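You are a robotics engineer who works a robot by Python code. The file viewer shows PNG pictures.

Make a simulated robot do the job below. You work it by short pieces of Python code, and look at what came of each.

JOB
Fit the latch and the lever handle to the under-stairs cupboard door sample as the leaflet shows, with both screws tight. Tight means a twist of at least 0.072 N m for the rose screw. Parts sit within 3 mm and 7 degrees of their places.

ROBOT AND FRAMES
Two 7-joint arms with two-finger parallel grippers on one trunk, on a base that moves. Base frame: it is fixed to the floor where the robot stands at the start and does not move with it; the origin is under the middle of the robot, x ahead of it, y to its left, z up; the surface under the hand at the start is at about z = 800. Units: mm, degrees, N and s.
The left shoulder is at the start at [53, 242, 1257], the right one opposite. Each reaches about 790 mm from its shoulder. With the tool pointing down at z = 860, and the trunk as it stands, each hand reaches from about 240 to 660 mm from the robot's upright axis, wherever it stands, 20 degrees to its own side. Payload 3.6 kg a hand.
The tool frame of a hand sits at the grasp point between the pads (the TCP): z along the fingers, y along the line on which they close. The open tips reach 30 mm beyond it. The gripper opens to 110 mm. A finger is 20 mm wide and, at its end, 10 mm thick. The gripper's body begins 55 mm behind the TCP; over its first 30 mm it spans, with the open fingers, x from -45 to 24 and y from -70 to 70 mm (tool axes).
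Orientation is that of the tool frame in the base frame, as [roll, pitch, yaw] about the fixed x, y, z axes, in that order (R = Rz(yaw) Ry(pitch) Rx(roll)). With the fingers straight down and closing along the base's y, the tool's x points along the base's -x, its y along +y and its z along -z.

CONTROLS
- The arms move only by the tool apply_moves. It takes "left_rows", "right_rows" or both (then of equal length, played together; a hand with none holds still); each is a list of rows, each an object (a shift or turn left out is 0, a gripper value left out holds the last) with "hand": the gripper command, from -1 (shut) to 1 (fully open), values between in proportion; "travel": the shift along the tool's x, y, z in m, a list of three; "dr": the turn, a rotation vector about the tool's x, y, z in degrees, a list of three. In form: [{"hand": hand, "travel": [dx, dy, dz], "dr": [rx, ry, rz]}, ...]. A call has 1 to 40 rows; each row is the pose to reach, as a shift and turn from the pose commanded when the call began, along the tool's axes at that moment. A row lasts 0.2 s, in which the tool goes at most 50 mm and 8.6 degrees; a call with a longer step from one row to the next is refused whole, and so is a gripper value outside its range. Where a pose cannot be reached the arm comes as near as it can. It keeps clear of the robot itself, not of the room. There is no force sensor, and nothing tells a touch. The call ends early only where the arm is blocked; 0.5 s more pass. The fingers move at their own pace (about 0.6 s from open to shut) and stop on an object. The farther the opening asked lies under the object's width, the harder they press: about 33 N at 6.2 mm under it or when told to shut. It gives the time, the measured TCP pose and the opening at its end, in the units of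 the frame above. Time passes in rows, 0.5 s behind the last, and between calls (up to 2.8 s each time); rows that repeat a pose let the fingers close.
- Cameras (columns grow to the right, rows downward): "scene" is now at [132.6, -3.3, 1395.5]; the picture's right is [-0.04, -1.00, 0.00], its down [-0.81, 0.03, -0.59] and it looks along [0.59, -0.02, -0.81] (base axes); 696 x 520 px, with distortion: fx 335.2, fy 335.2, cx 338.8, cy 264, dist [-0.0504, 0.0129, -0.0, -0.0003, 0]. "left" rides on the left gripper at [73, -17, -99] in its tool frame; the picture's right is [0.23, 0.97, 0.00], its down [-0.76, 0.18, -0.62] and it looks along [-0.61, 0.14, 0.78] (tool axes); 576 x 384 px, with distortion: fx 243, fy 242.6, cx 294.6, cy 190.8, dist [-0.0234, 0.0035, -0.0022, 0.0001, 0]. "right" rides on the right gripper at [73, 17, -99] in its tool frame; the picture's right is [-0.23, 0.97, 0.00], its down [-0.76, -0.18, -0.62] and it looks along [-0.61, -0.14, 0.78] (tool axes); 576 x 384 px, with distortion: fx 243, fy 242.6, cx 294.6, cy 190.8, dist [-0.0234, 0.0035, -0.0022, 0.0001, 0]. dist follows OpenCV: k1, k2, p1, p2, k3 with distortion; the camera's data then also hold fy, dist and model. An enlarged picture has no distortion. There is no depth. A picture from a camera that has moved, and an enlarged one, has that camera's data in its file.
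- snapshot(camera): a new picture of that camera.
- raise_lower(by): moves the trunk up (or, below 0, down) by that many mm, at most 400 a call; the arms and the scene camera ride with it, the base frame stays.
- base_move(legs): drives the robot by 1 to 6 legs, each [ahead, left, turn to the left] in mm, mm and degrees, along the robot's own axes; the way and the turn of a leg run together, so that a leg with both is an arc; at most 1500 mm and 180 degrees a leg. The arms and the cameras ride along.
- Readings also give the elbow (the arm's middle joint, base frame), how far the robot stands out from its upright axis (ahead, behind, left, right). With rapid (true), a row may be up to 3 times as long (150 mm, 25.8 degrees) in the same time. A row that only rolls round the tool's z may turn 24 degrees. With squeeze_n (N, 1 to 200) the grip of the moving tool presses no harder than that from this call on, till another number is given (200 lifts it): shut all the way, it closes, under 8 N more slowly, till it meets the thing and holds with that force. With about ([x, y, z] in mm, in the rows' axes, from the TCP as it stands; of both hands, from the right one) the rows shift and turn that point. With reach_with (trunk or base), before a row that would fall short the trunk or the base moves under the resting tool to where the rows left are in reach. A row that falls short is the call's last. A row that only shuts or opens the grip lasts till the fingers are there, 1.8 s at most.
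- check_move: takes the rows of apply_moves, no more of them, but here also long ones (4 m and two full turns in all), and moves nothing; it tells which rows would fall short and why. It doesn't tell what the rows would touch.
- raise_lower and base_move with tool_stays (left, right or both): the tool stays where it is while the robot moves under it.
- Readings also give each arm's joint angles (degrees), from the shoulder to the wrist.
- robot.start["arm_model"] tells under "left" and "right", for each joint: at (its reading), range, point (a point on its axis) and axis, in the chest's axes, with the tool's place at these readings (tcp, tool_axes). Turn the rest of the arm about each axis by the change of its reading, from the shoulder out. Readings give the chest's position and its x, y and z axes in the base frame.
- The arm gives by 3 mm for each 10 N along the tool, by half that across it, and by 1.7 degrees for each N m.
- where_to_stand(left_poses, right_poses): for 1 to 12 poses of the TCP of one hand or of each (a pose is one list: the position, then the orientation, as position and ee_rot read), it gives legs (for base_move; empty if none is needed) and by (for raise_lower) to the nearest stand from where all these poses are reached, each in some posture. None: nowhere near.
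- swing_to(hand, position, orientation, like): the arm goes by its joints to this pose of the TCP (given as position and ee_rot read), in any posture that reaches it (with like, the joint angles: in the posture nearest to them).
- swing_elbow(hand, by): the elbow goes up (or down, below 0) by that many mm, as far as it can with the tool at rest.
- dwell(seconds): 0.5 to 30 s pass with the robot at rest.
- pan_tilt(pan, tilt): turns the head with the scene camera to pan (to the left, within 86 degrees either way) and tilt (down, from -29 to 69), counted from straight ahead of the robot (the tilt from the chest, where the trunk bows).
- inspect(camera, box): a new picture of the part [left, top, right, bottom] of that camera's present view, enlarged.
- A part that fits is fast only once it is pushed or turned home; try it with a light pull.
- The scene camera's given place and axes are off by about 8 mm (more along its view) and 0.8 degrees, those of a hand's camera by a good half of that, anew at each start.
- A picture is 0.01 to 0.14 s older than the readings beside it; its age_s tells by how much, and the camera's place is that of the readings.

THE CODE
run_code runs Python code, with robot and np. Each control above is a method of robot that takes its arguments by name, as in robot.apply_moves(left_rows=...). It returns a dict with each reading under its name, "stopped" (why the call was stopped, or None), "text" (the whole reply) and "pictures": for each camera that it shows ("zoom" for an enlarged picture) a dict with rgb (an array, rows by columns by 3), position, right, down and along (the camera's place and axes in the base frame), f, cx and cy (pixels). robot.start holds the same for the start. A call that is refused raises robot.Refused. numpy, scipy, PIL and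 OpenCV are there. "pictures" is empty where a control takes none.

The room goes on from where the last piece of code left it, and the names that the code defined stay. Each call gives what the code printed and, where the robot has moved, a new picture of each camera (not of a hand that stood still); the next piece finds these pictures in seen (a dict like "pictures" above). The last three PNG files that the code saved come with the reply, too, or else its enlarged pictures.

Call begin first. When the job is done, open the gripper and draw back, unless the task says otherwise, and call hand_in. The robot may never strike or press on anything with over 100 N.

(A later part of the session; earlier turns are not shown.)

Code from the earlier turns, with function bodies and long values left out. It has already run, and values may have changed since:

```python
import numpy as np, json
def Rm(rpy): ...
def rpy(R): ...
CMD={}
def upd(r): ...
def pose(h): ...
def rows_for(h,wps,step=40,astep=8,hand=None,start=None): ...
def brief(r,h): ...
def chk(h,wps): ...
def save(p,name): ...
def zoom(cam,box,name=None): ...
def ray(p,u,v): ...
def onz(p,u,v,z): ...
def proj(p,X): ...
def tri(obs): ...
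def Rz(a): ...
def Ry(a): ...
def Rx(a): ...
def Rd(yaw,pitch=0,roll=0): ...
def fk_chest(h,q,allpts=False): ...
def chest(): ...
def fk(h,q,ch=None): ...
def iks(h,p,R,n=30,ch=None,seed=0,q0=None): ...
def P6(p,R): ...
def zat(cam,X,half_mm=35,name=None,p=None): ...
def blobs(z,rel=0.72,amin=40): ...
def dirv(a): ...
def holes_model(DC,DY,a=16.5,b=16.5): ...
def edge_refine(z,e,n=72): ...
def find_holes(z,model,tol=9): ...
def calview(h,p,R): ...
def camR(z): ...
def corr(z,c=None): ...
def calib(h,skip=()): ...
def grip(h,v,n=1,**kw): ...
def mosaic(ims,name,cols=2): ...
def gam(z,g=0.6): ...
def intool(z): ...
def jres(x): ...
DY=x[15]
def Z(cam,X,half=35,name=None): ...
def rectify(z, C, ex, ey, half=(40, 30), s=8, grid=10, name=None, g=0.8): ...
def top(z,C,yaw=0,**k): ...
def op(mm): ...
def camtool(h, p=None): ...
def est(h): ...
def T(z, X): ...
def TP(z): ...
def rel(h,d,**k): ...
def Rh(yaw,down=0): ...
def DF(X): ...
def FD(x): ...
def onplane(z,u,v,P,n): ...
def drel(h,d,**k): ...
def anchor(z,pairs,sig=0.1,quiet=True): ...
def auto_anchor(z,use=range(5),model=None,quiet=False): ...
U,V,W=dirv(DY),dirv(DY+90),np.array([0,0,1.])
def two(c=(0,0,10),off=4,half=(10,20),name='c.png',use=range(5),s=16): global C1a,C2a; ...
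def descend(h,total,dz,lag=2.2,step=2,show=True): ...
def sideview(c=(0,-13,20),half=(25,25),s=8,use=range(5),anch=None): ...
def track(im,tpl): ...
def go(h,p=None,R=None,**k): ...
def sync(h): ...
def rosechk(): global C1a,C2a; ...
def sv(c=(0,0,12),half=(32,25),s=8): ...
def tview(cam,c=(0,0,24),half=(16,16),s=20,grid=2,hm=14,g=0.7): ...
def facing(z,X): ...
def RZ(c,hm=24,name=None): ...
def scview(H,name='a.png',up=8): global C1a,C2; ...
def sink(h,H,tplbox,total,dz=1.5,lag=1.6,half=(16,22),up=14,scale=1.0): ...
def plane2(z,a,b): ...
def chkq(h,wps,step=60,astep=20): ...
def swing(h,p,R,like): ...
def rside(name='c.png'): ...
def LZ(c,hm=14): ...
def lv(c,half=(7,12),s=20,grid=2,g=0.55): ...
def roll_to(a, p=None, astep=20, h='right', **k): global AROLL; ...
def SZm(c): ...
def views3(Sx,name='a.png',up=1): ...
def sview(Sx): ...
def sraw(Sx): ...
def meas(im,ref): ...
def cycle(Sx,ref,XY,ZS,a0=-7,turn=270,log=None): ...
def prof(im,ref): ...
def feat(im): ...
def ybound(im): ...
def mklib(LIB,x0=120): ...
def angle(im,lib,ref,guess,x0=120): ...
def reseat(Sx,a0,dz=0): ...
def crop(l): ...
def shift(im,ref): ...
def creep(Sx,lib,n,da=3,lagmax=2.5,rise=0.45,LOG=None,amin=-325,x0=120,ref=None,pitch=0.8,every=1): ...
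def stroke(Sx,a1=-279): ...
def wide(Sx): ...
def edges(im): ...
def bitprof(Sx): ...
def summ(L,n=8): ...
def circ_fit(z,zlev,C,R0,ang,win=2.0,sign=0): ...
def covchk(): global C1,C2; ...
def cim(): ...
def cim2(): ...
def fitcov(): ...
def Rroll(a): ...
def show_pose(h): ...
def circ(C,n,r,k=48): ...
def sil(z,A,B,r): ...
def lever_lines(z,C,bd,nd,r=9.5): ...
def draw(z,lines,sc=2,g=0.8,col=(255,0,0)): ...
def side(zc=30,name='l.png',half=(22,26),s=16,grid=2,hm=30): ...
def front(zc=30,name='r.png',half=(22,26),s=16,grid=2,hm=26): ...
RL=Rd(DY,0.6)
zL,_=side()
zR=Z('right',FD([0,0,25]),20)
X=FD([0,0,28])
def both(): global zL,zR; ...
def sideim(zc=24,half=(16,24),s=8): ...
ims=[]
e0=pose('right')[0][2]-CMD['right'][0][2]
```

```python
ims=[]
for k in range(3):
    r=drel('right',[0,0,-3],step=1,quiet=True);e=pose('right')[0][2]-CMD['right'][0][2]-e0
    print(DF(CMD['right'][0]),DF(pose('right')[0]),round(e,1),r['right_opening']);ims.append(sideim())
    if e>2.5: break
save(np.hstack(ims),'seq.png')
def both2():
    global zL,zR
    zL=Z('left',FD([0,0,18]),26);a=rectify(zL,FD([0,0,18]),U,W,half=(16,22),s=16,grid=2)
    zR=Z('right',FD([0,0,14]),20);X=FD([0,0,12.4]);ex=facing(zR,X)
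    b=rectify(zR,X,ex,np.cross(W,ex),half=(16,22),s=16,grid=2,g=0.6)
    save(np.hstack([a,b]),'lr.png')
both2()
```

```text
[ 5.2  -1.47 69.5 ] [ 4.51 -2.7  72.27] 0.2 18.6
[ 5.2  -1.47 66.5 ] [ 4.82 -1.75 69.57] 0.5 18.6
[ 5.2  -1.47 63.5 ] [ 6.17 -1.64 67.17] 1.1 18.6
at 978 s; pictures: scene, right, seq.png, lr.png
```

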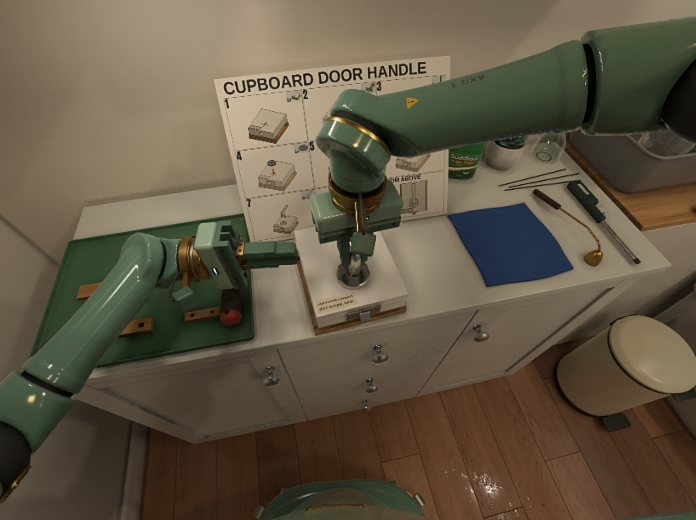

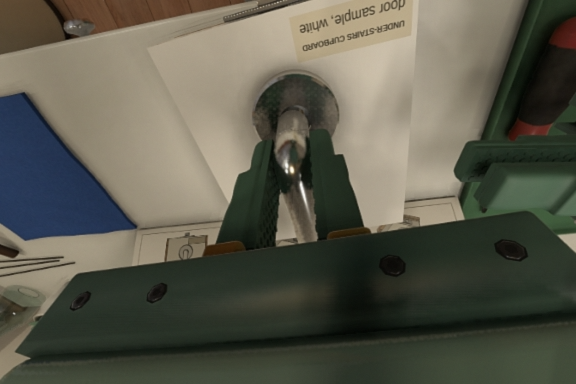

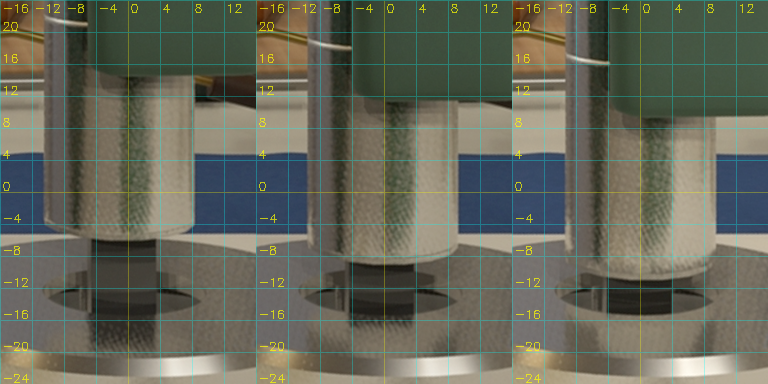

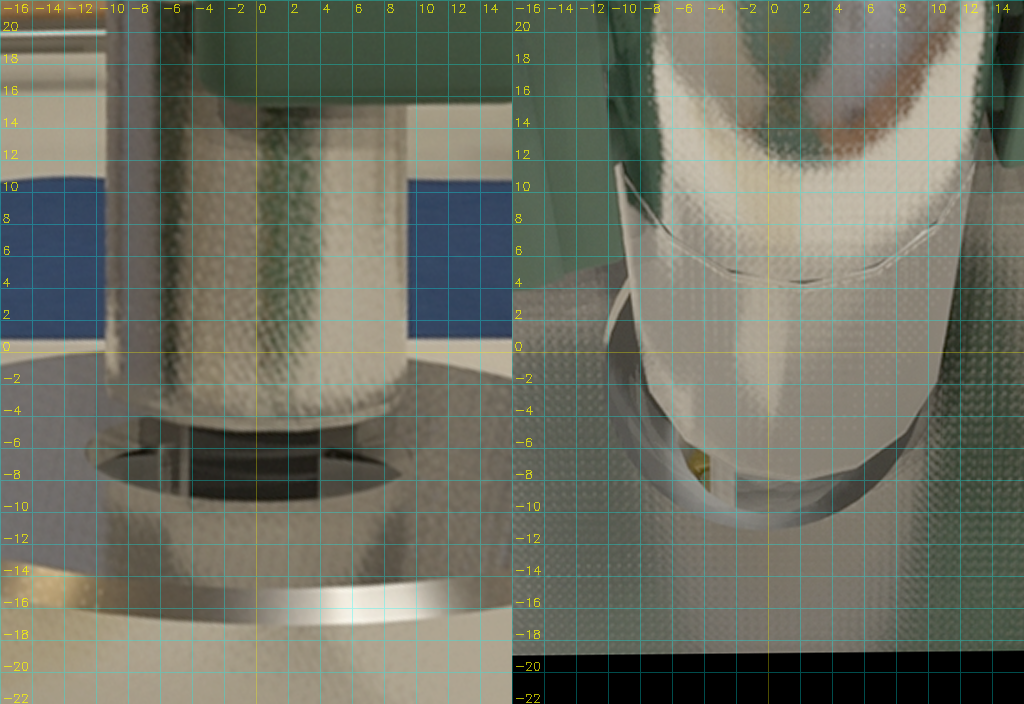

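```python
drel('right',[-0.5,1.4,-0.5],step=0.7)
both2()
```

```text
right t 978.7 pos [519.7, -233.6, 934.8] rot [-180.0, 0.5, -167.7] open 18.6 q [105.9, 15.5, -113.2, 94.7, -107.1, 80.9, -138.7] stopped None
at 979 s; pictures: scene, lr.png
```

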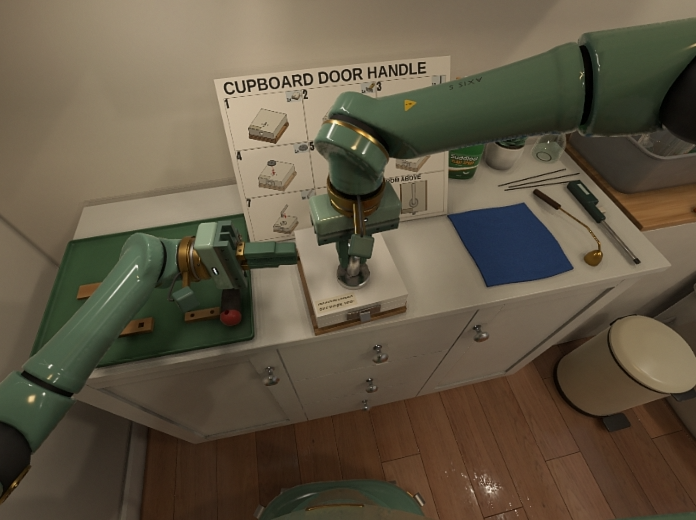

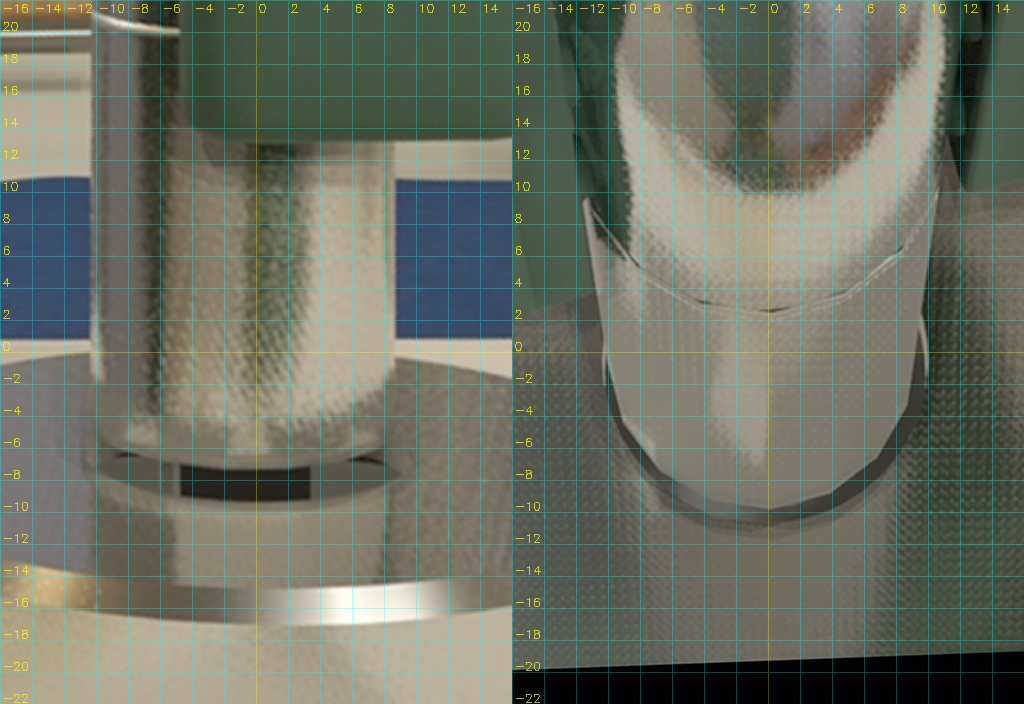

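```python
ims=[]
drel('right',[0.2,-0.3,-1],step=0.7,quiet=True);ims.append(sideim())
for k in range(4):
    r=drel('right',[0,0,-2],step=1,quiet=True);e=pose('right')[0][2]-CMD['right'][0][2]-e0
    print(DF(CMD['right'][0]),DF(pose('right')[0]),round(e,1),r['right_opening']);ims.append(sideim())
    if e>2.5: break
save(np.hstack(ims),'seq.png')
both2()
```

```text
[ 4.9  -0.37 60.  ] [ 4.35  0.3  62.37] -0.2 18.6
[ 4.9  -0.37 58.  ] [ 4.89 -0.95 60.67] 0.1 18.6
[ 4.9  -0.37 56.  ] [ 5.27  0.3  57.87] -0.7 18.6
[ 4.9  -0.37 54.  ] [ 6.03  0.03 55.97] -0.6 18.6
at 982 s; pictures: scene, right, seq.png, lr.png
```

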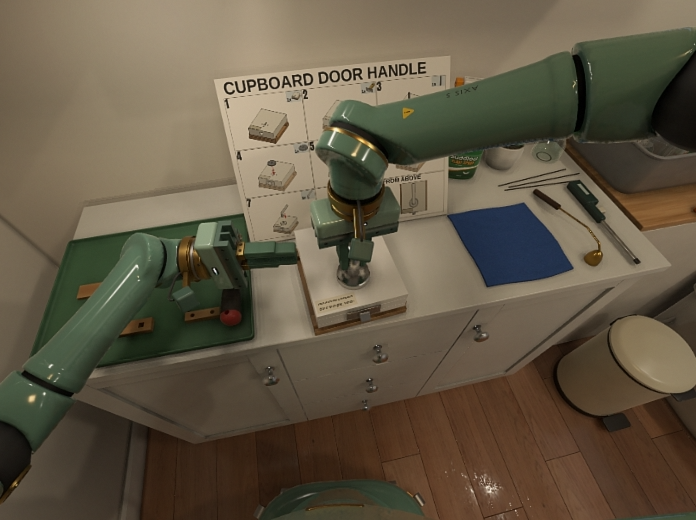

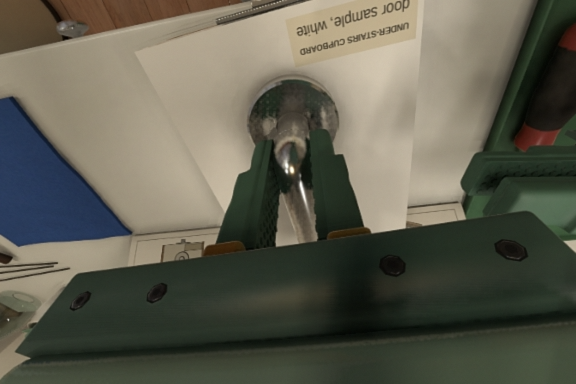

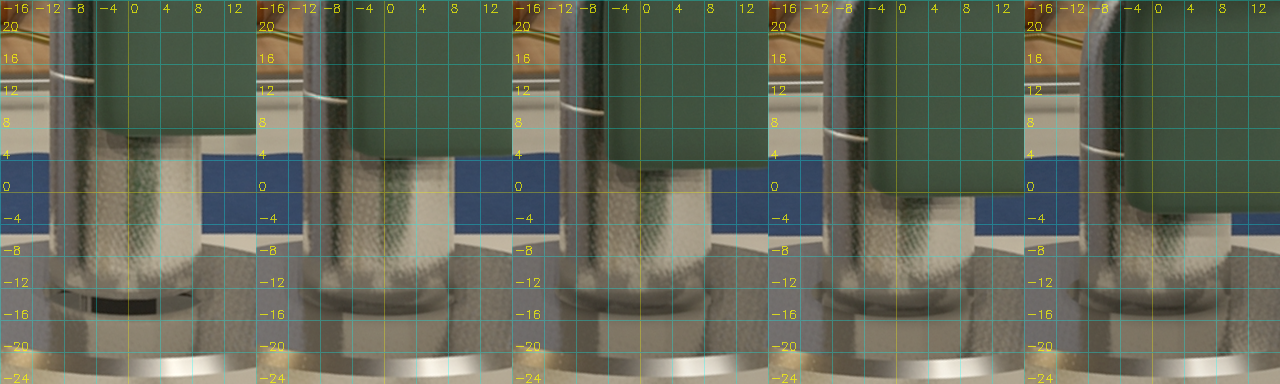

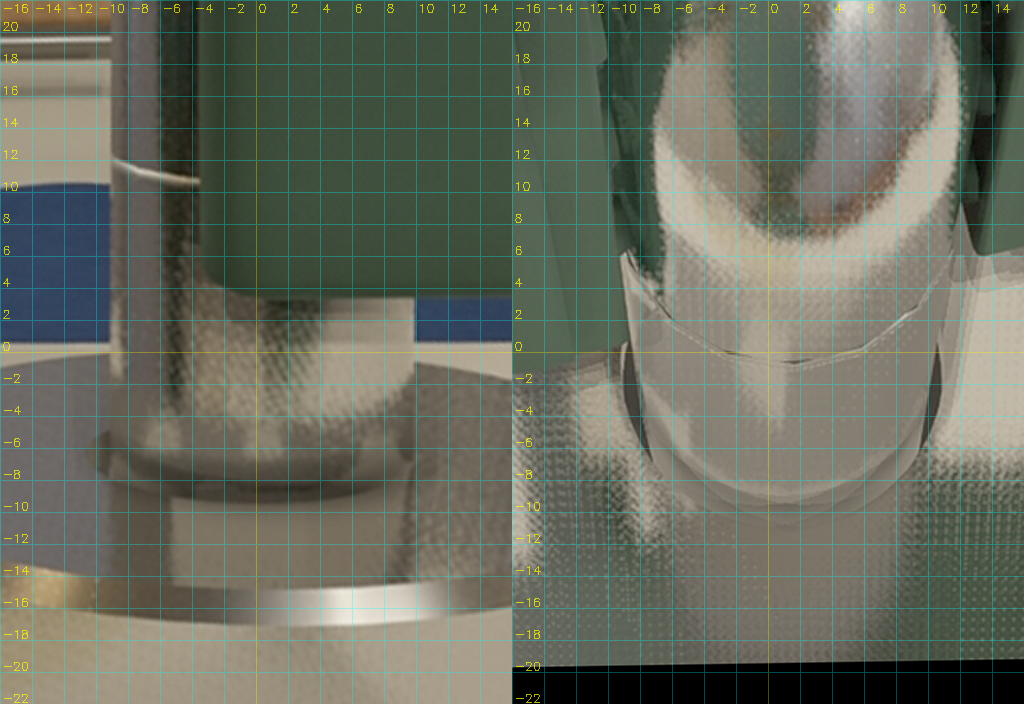

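```python
ims=[sideim(24,(14,18),9)]
e1=pose('right')[0][2]-CMD['right'][0][2]
for k in range(5):
    r=drel('right',[0,0,-2],step=1,quiet=True);e=pose('right')[0][2]-CMD['right'][0][2]-e1
    print(DF(CMD['right'][0]),DF(pose('right')[0]),round(e,1),r['right_opening'],np.round(rpy(pose('right')[1]),1),r['stopped']);ims.append(sideim(24,(14,18),9))
    if e>7.5 or r['stopped']: break
save(np.hstack(ims),'seq.png')
```

```text
[ 4.9  -0.37 52.  ] [ 5.83  0.08 55.97] 2.0 18.6 [-180.     0.5 -167.7] None
[ 4.9  -0.37 50.  ] [ 5.73 -0.41 55.97] 4.0 18.6 [-180.     0.5 -167.7] None
[ 4.9  -0.37 48.  ] [ 5.63 -0.39 55.97] 6.0 18.6 [-180.     0.6 -167.7] None
[ 4.9  -0.37 46.  ] [ 5.63 -0.39 55.97] 8.0 18.6 [-180.     0.6 -167.7] None
at 985 s; pictures: scene, seq.png
```

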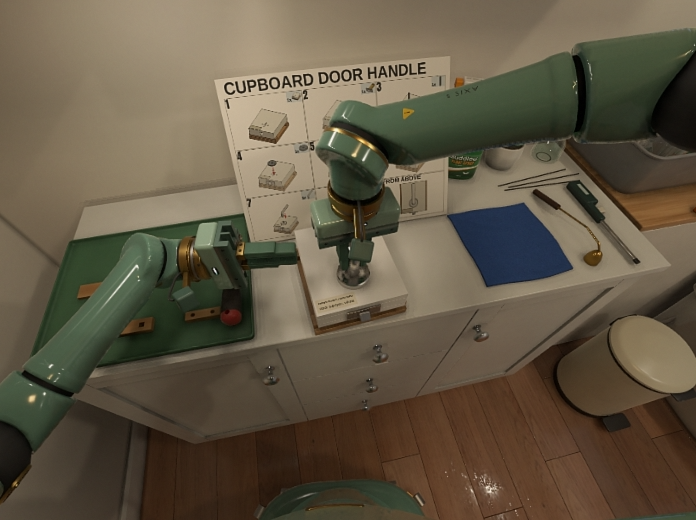

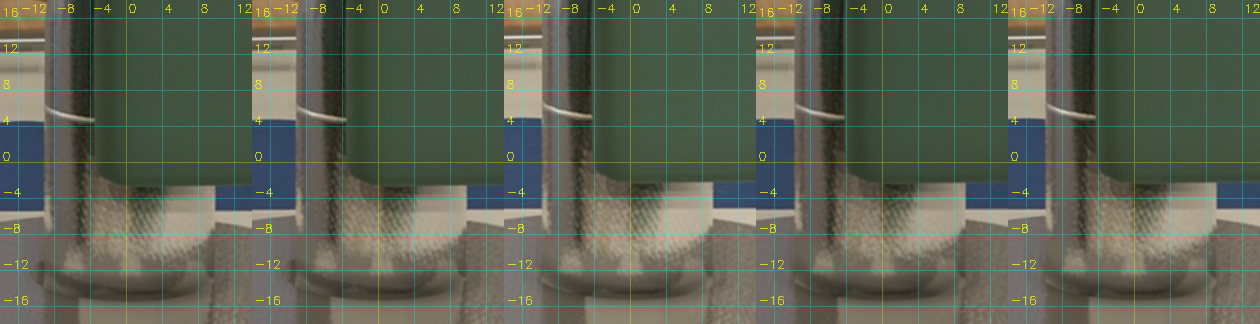

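```python
def seam():
    z=Z('left',FD([0,0,22]),30);im=rectify(z,FD([0,0,22]),U,W,half=(16,20),s=16,grid=0)
    return im
im0=seam();tS=im0[150:215,95:190];tC=im0[560:630,200:480]
def rep():
    im=seam();a,m=track(im,tS);b,m2=track(im,tC)
    print('seam rel. cover (u,z)',np.round(((a-[95,150])-(b-[200,560]))/16*[1,-1],2),round(m,2),round(m2,2));return im
for k in range(2):
    r=drel('right',[0,0,-2],step=1,quiet=True);e=pose('right')[0][2]-CMD['right'][0][2]-e1
    print(DF(CMD['right'][0]),DF(pose('right')[0]),round(e,1),r['right_opening'],r['stopped']);im=rep()
    if r['stopped']: break
upd(robot.dwell(seconds=.5));im=rep()
r=drel('right',[0,0,11],step=2);print(DF(CMD['right'][0]),DF(pose('right')[0]));im1=rep()
save(np.hstack([im0,im1]),'seq.png')
```

```text
[ 4.9  -0.37 44.  ] [ 5.63 -0.39 55.97] 10.0 18.6 None
seam rel. cover (u,z) [0.19 0.06] 0.99 0.99
[ 4.9  -0.37 42.  ] [ 5.63 -0.39 55.57] 11.6 17.9 None
seam rel. cover (u,z) [0.06 0.06] 0.99 0.99
seam rel. cover (u,z) [0.06 0.12] 0.98 0.99
right t 987.7 pos [520.5, -234.8, 925.5] rot [180.0, 0.8, -167.9] open 18.5 q [104.9, 15.4, -113.7, 94.5, -107.9, 79.8, -138.0] stopped None
[ 4.9  -0.37 53.  ] [ 5.7  -0.51 55.47]
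seam rel. cover (u,z) [0.12 0.06] 0.99 0.99
at 988 s; pictures: scene, seq.png
```

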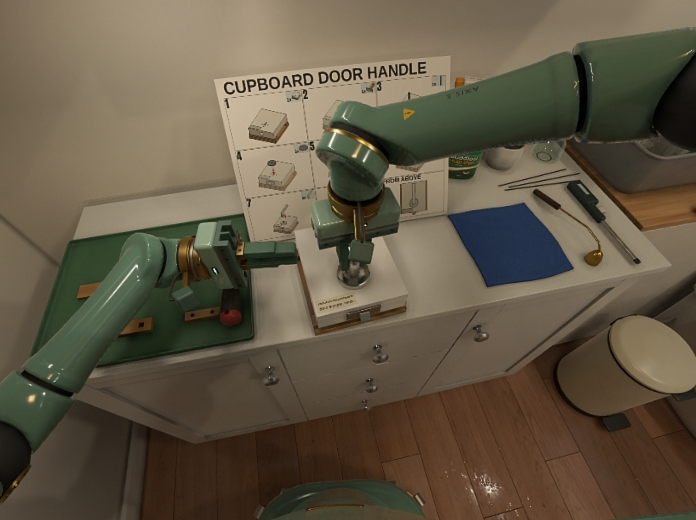

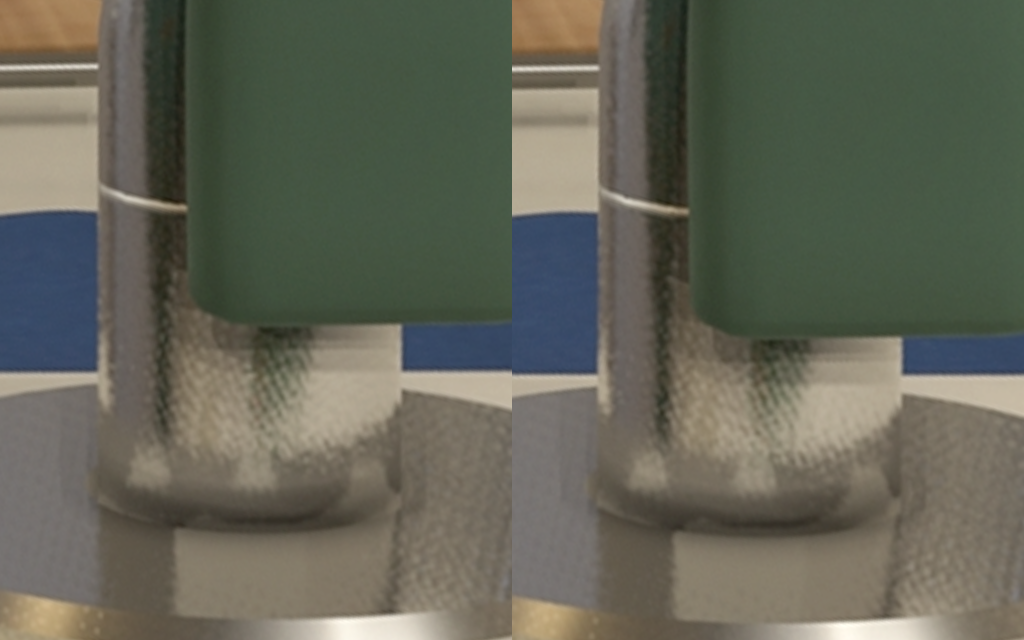

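```python
for k in range(2):
    r=drel('right',[0,0,1.2],step=0.6,quiet=True)
    print(DF(CMD['right'][0]),DF(pose('right')[0]),r['right_opening'],r['stopped']);im=rep()
    a,m=track(im,tS);b,m2=track(im,tC)
    if abs((a[1]-150)-(b[1]-560))>8: break
save(np.hstack([im0,im]),'seq.png')
```

```text
[ 4.9  -0.37 54.2 ] [ 5.73 -0.41 55.47] 18.5 None
seam rel. cover (u,z) [0.19 0.06] 0.99 0.99
[ 4.9  -0.37 55.4 ] [ 5.73 -0.41 55.47] 18.5 None
seam rel. cover (u,z) [0.25 0.06] 0.99 0.99
at 989 s; pictures: scene, seq.png
```

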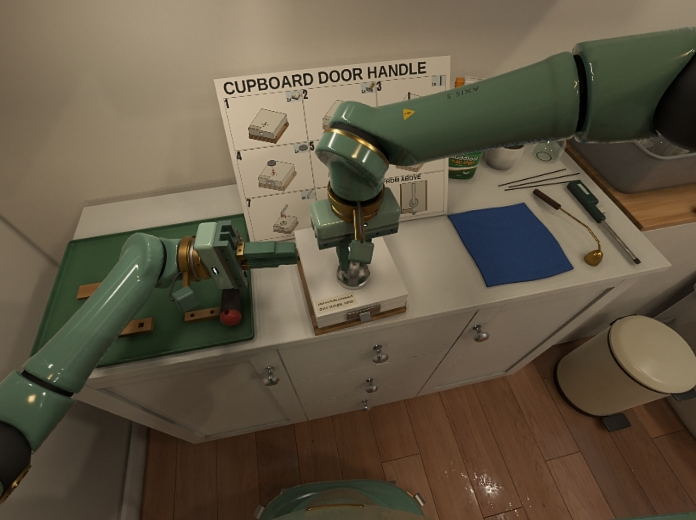

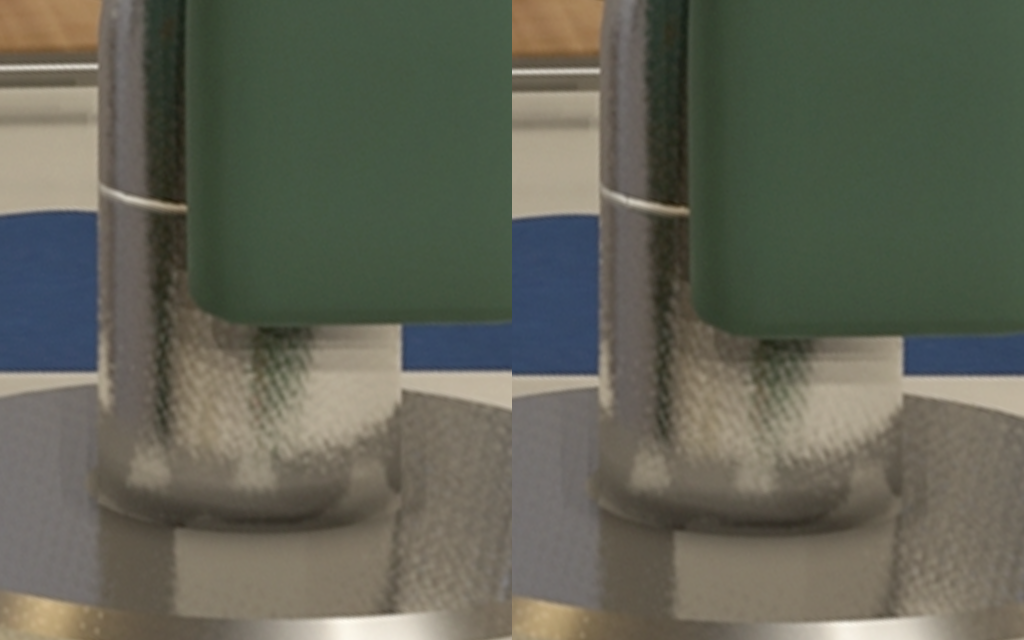

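```python
drel('right',[0,0,-6],step=1.5,quiet=True);rep()
drel('right',[0,0,3.5],step=1.5,quiet=True)
grip('right',op(28));grip('right',op(50));upd(robot.dwell(seconds=.5));rep()
drel('right',[0,0,20],step=5);drel('right',[0,0,50],step=10)
zL=Z('left',FD([45,0,30]),85)
rectify(zL,FD([45,0,30]),U,W,half=(85,45),s=7,grid=10,name='l0.png')
zR=Z('right',FD([30,0,35]),75,'r.png')
```

```text
seam rel. cover (u,z) [ 0.06 -0.06] 0.99 0.99
right opening 28.3 None
right opening 50.4 None
seam rel. cover (u,z) [ 0.25 -0.12] 0.98 0.79
right t 993.5 pos [521.2, -235.1, 945.6] rot [-179.9, 0.7, -167.3] open 50.4 q [107.2, 16.0, -112.9, 95.1, -106.3, 81.5, -139.7] stopped None
right t 994.9 pos [519.4, -236.0, 995.7] rot [-180.0, 0.8, -167.4] open 50.4 q [112.9, 17.2, -110.6, 96.9, -102.8, 86.0, -142.3] stopped None
at 995 s; pictures: scene, right, l0.png, r.png
```

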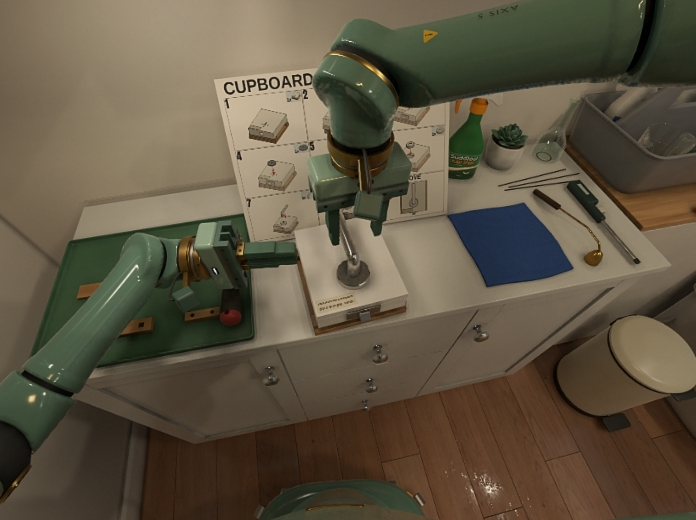

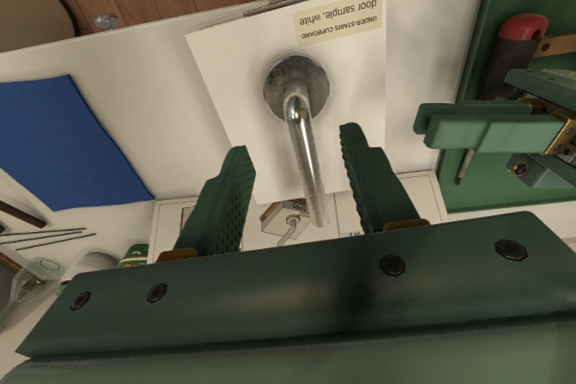

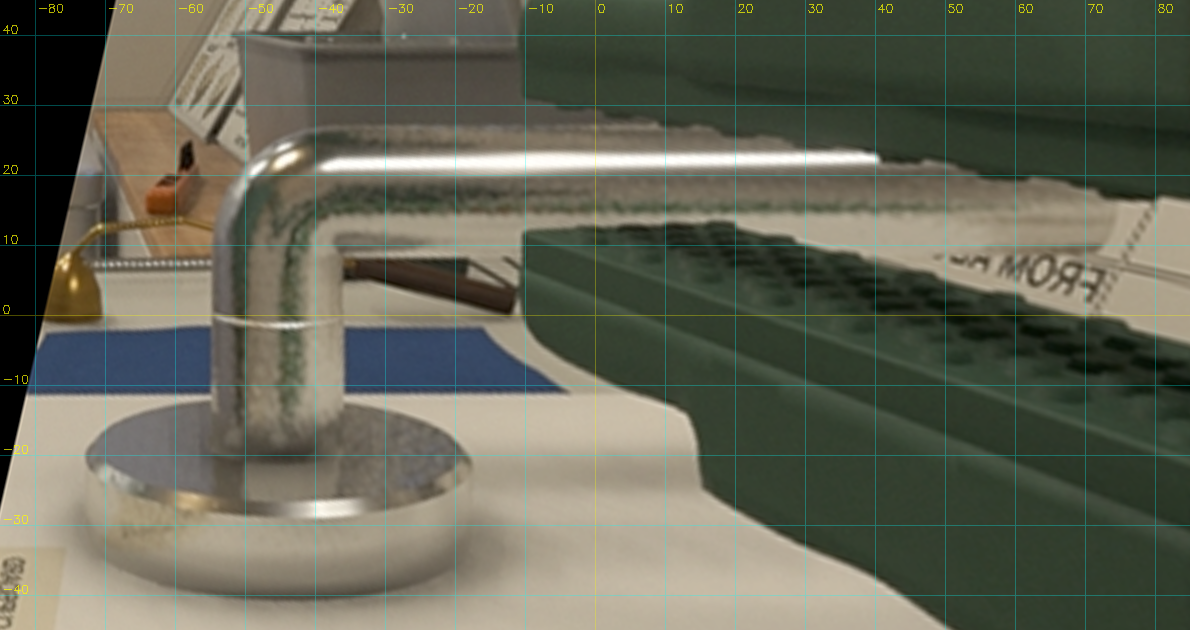

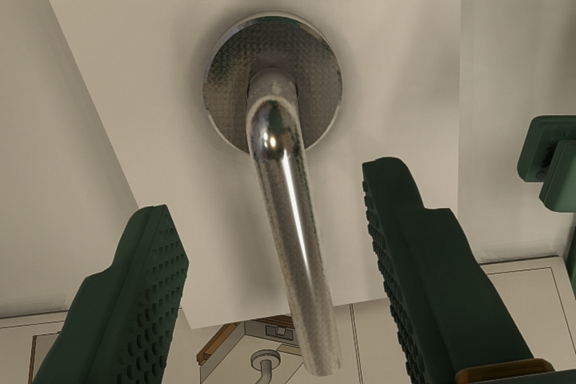

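```python
go('left',np.array([500,-70,965.]),Rroll(90),step=10)
go('left',np.array([470,-10,1000.]),Rroll(90),step=15)
grip('right',1)
zR=Z('right',FD([40,0,35]),90)
Cn=FD([0,0,47.7])
L=lever_lines(zR,Cn,U,-W)+[circ(FD([0,0,12.4]),W,27),np.array([FD([-56.5,-74,0]),FD([-56.5,74,0]),FD([120,74,0]),FD([120,-74,0]),FD([-56.5,-74,0])])]
save(draw(zR,L),'r.png')
top(zR,FD([55,0,47.7]),DY,half=(25,72),s=6,grid=5,name='t.png')
```

```text
left t 996.8 pos [497.5, -69.7, 968.2] rot [-89.8, 0.2, -179.9] open 10.1 q [27.5, 37.1, -28.4, 95.5, 150.2, -75.5, 27.0] stopped None
left t 998.4 pos [468.2, -8.3, 1002.5] rot [-89.8, 0.1, -179.9] open 10.1 q [19.6, 45.4, -17.3, 103.2, 157.1, -80.9, 31.7] stopped None
right opening 110.0 None
at 999 s; pictures: scene, right, left, r.png, t.png
```

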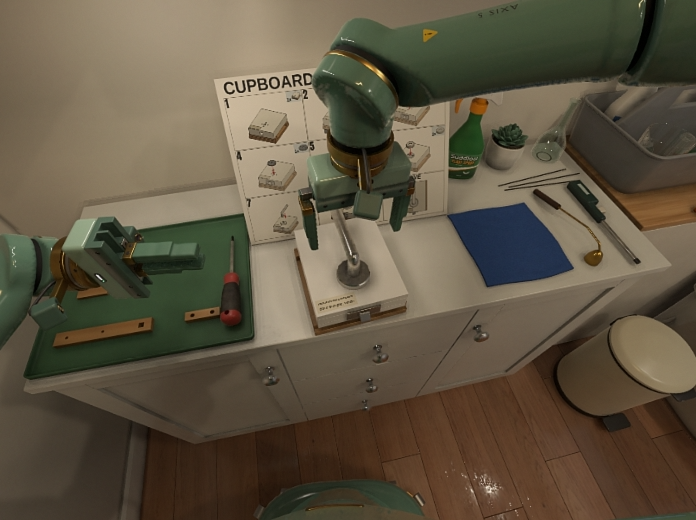

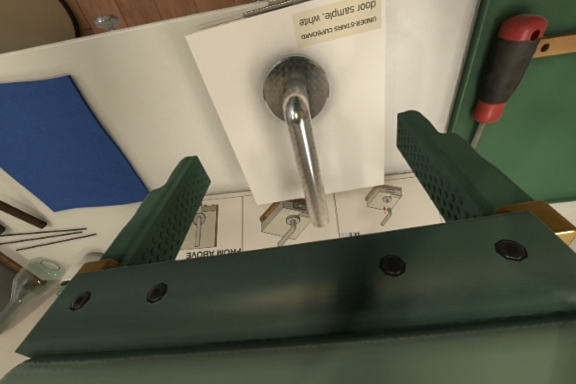

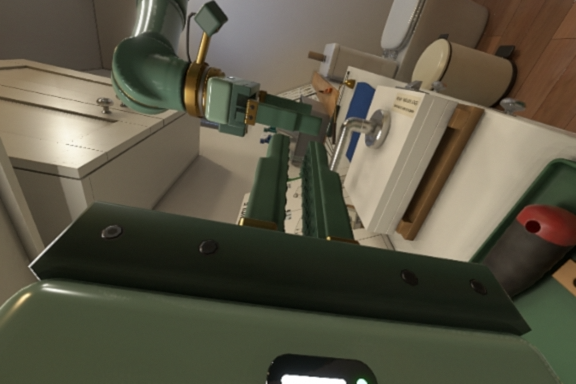

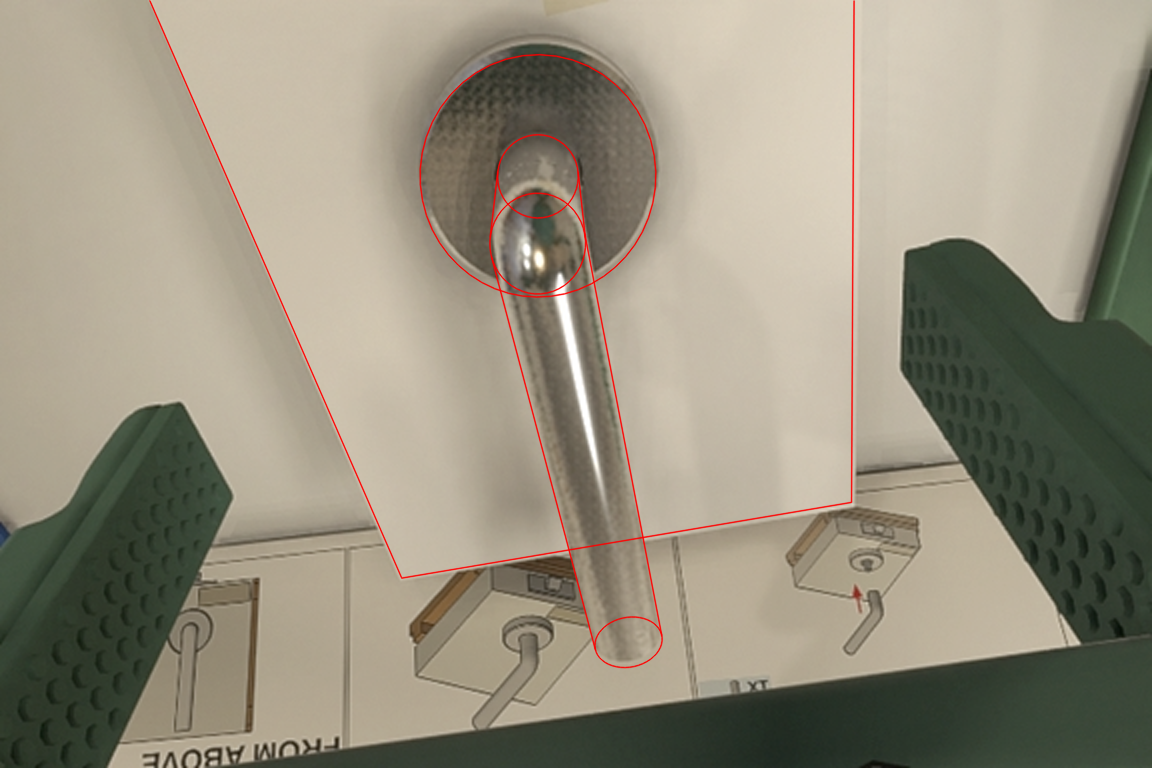

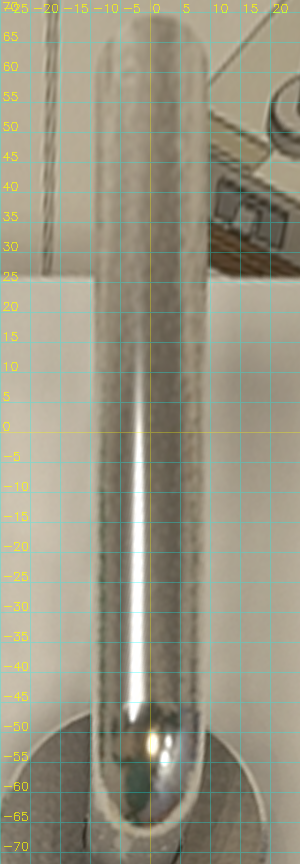

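```python
go('right',np.array([470,-330,1070.]),Rd(0),step=15,astep=5)
go('right',np.array([430,-440,1090.]),Rd(0),step=20)
grip('left',1)
rows,_=rows_for('left',[(np.array([450,30,1040.]),Rroll(90))],20,20)
t=robot.check_move(left_rows=rows)['text'];print(t)
if 'every row is in reach' in t: go('left',np.array([450,30,1040.]),Rroll(90),step=15)
upd(robot.dwell(seconds=3))
zS=Z('scene',FD([10,0,0]),125,'s.png')
zS2=Z('scene',FD([-45,0,-8]),55,'s2.png')
zL=Z('left',FD([40,0,20]),100)
rectify(zL,FD([35,0,15]),U,W,half=(110,60),s=5,grid=10,name='l0.png')
```

```text
right t 1001.5 pos [468.2, -330.4, 1073.3] rot [-179.8, 0.0, -180.0] open 110.0 q [125.2, 36.4, -109.3, 115.6, -99.6, 94.5, -135.0] stopped None
right t 1003.1 pos [430.7, -440.1, 1092.1] rot [-179.8, 0.1, -179.9] open 110.0 q [135.0, 58.4, -115.1, 126.4, -102.8, 102.7, -149.3] stopped None
left opening 109.9 None
every row is in reach
left t 1005.5 pos [448.0, 28.8, 1040.7] rot [-89.9, 0.1, -179.9] open 109.9 q [13.8, 49.6, -6.2, 108.5, 162.2, -85.3, 38.3] stopped None
at 1008 s; pictures: scene, right, left, s.png, s2.png, l0.png
```

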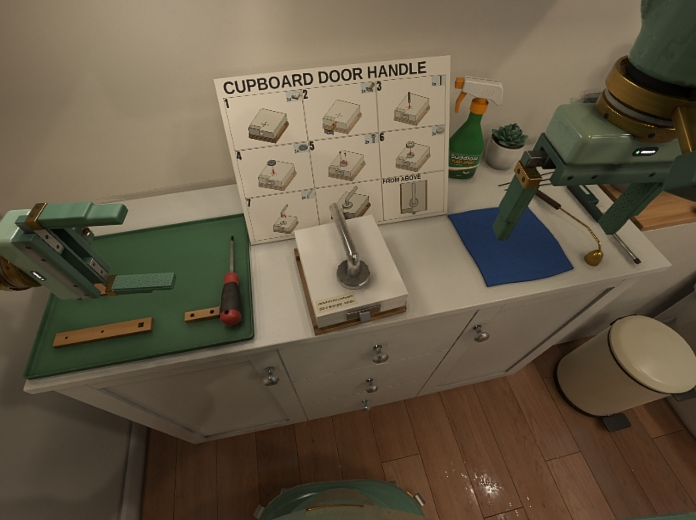

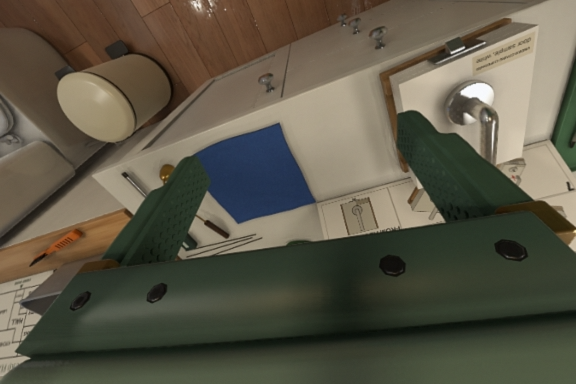

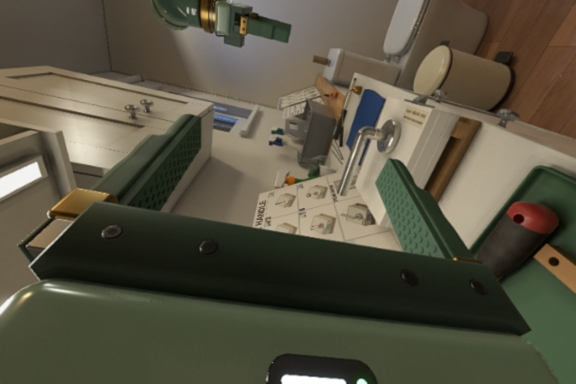

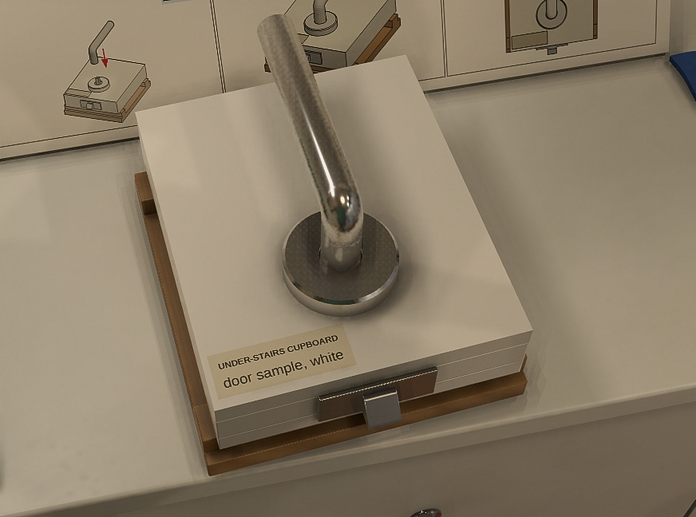

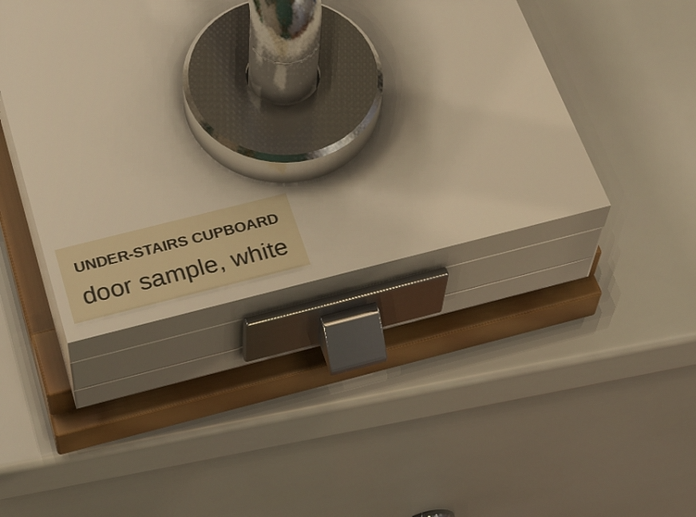

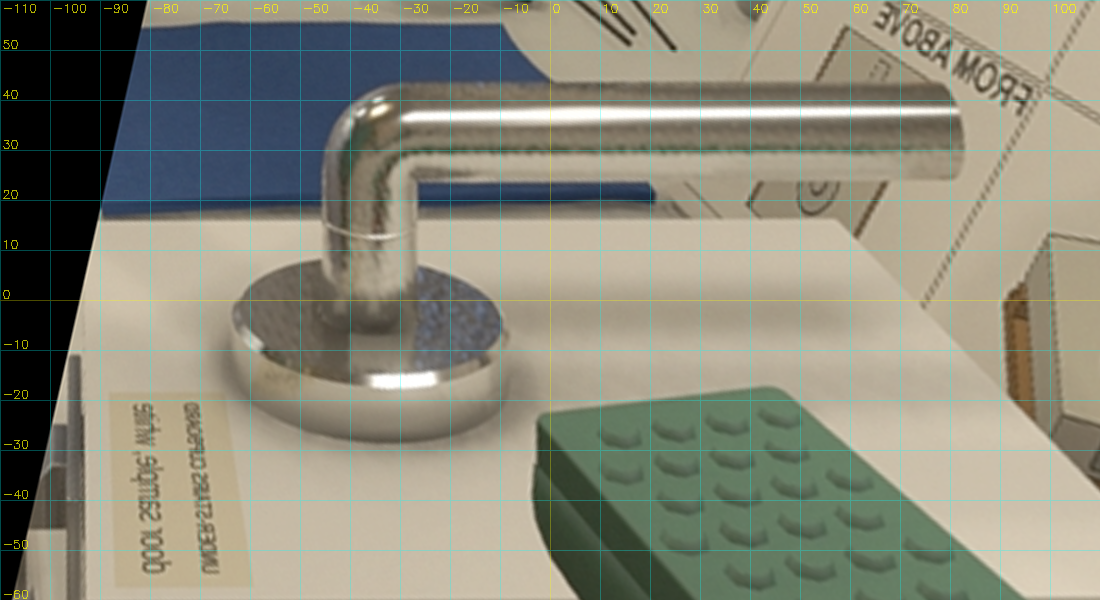

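Request:
hand_in()

```text
Handed in.
```

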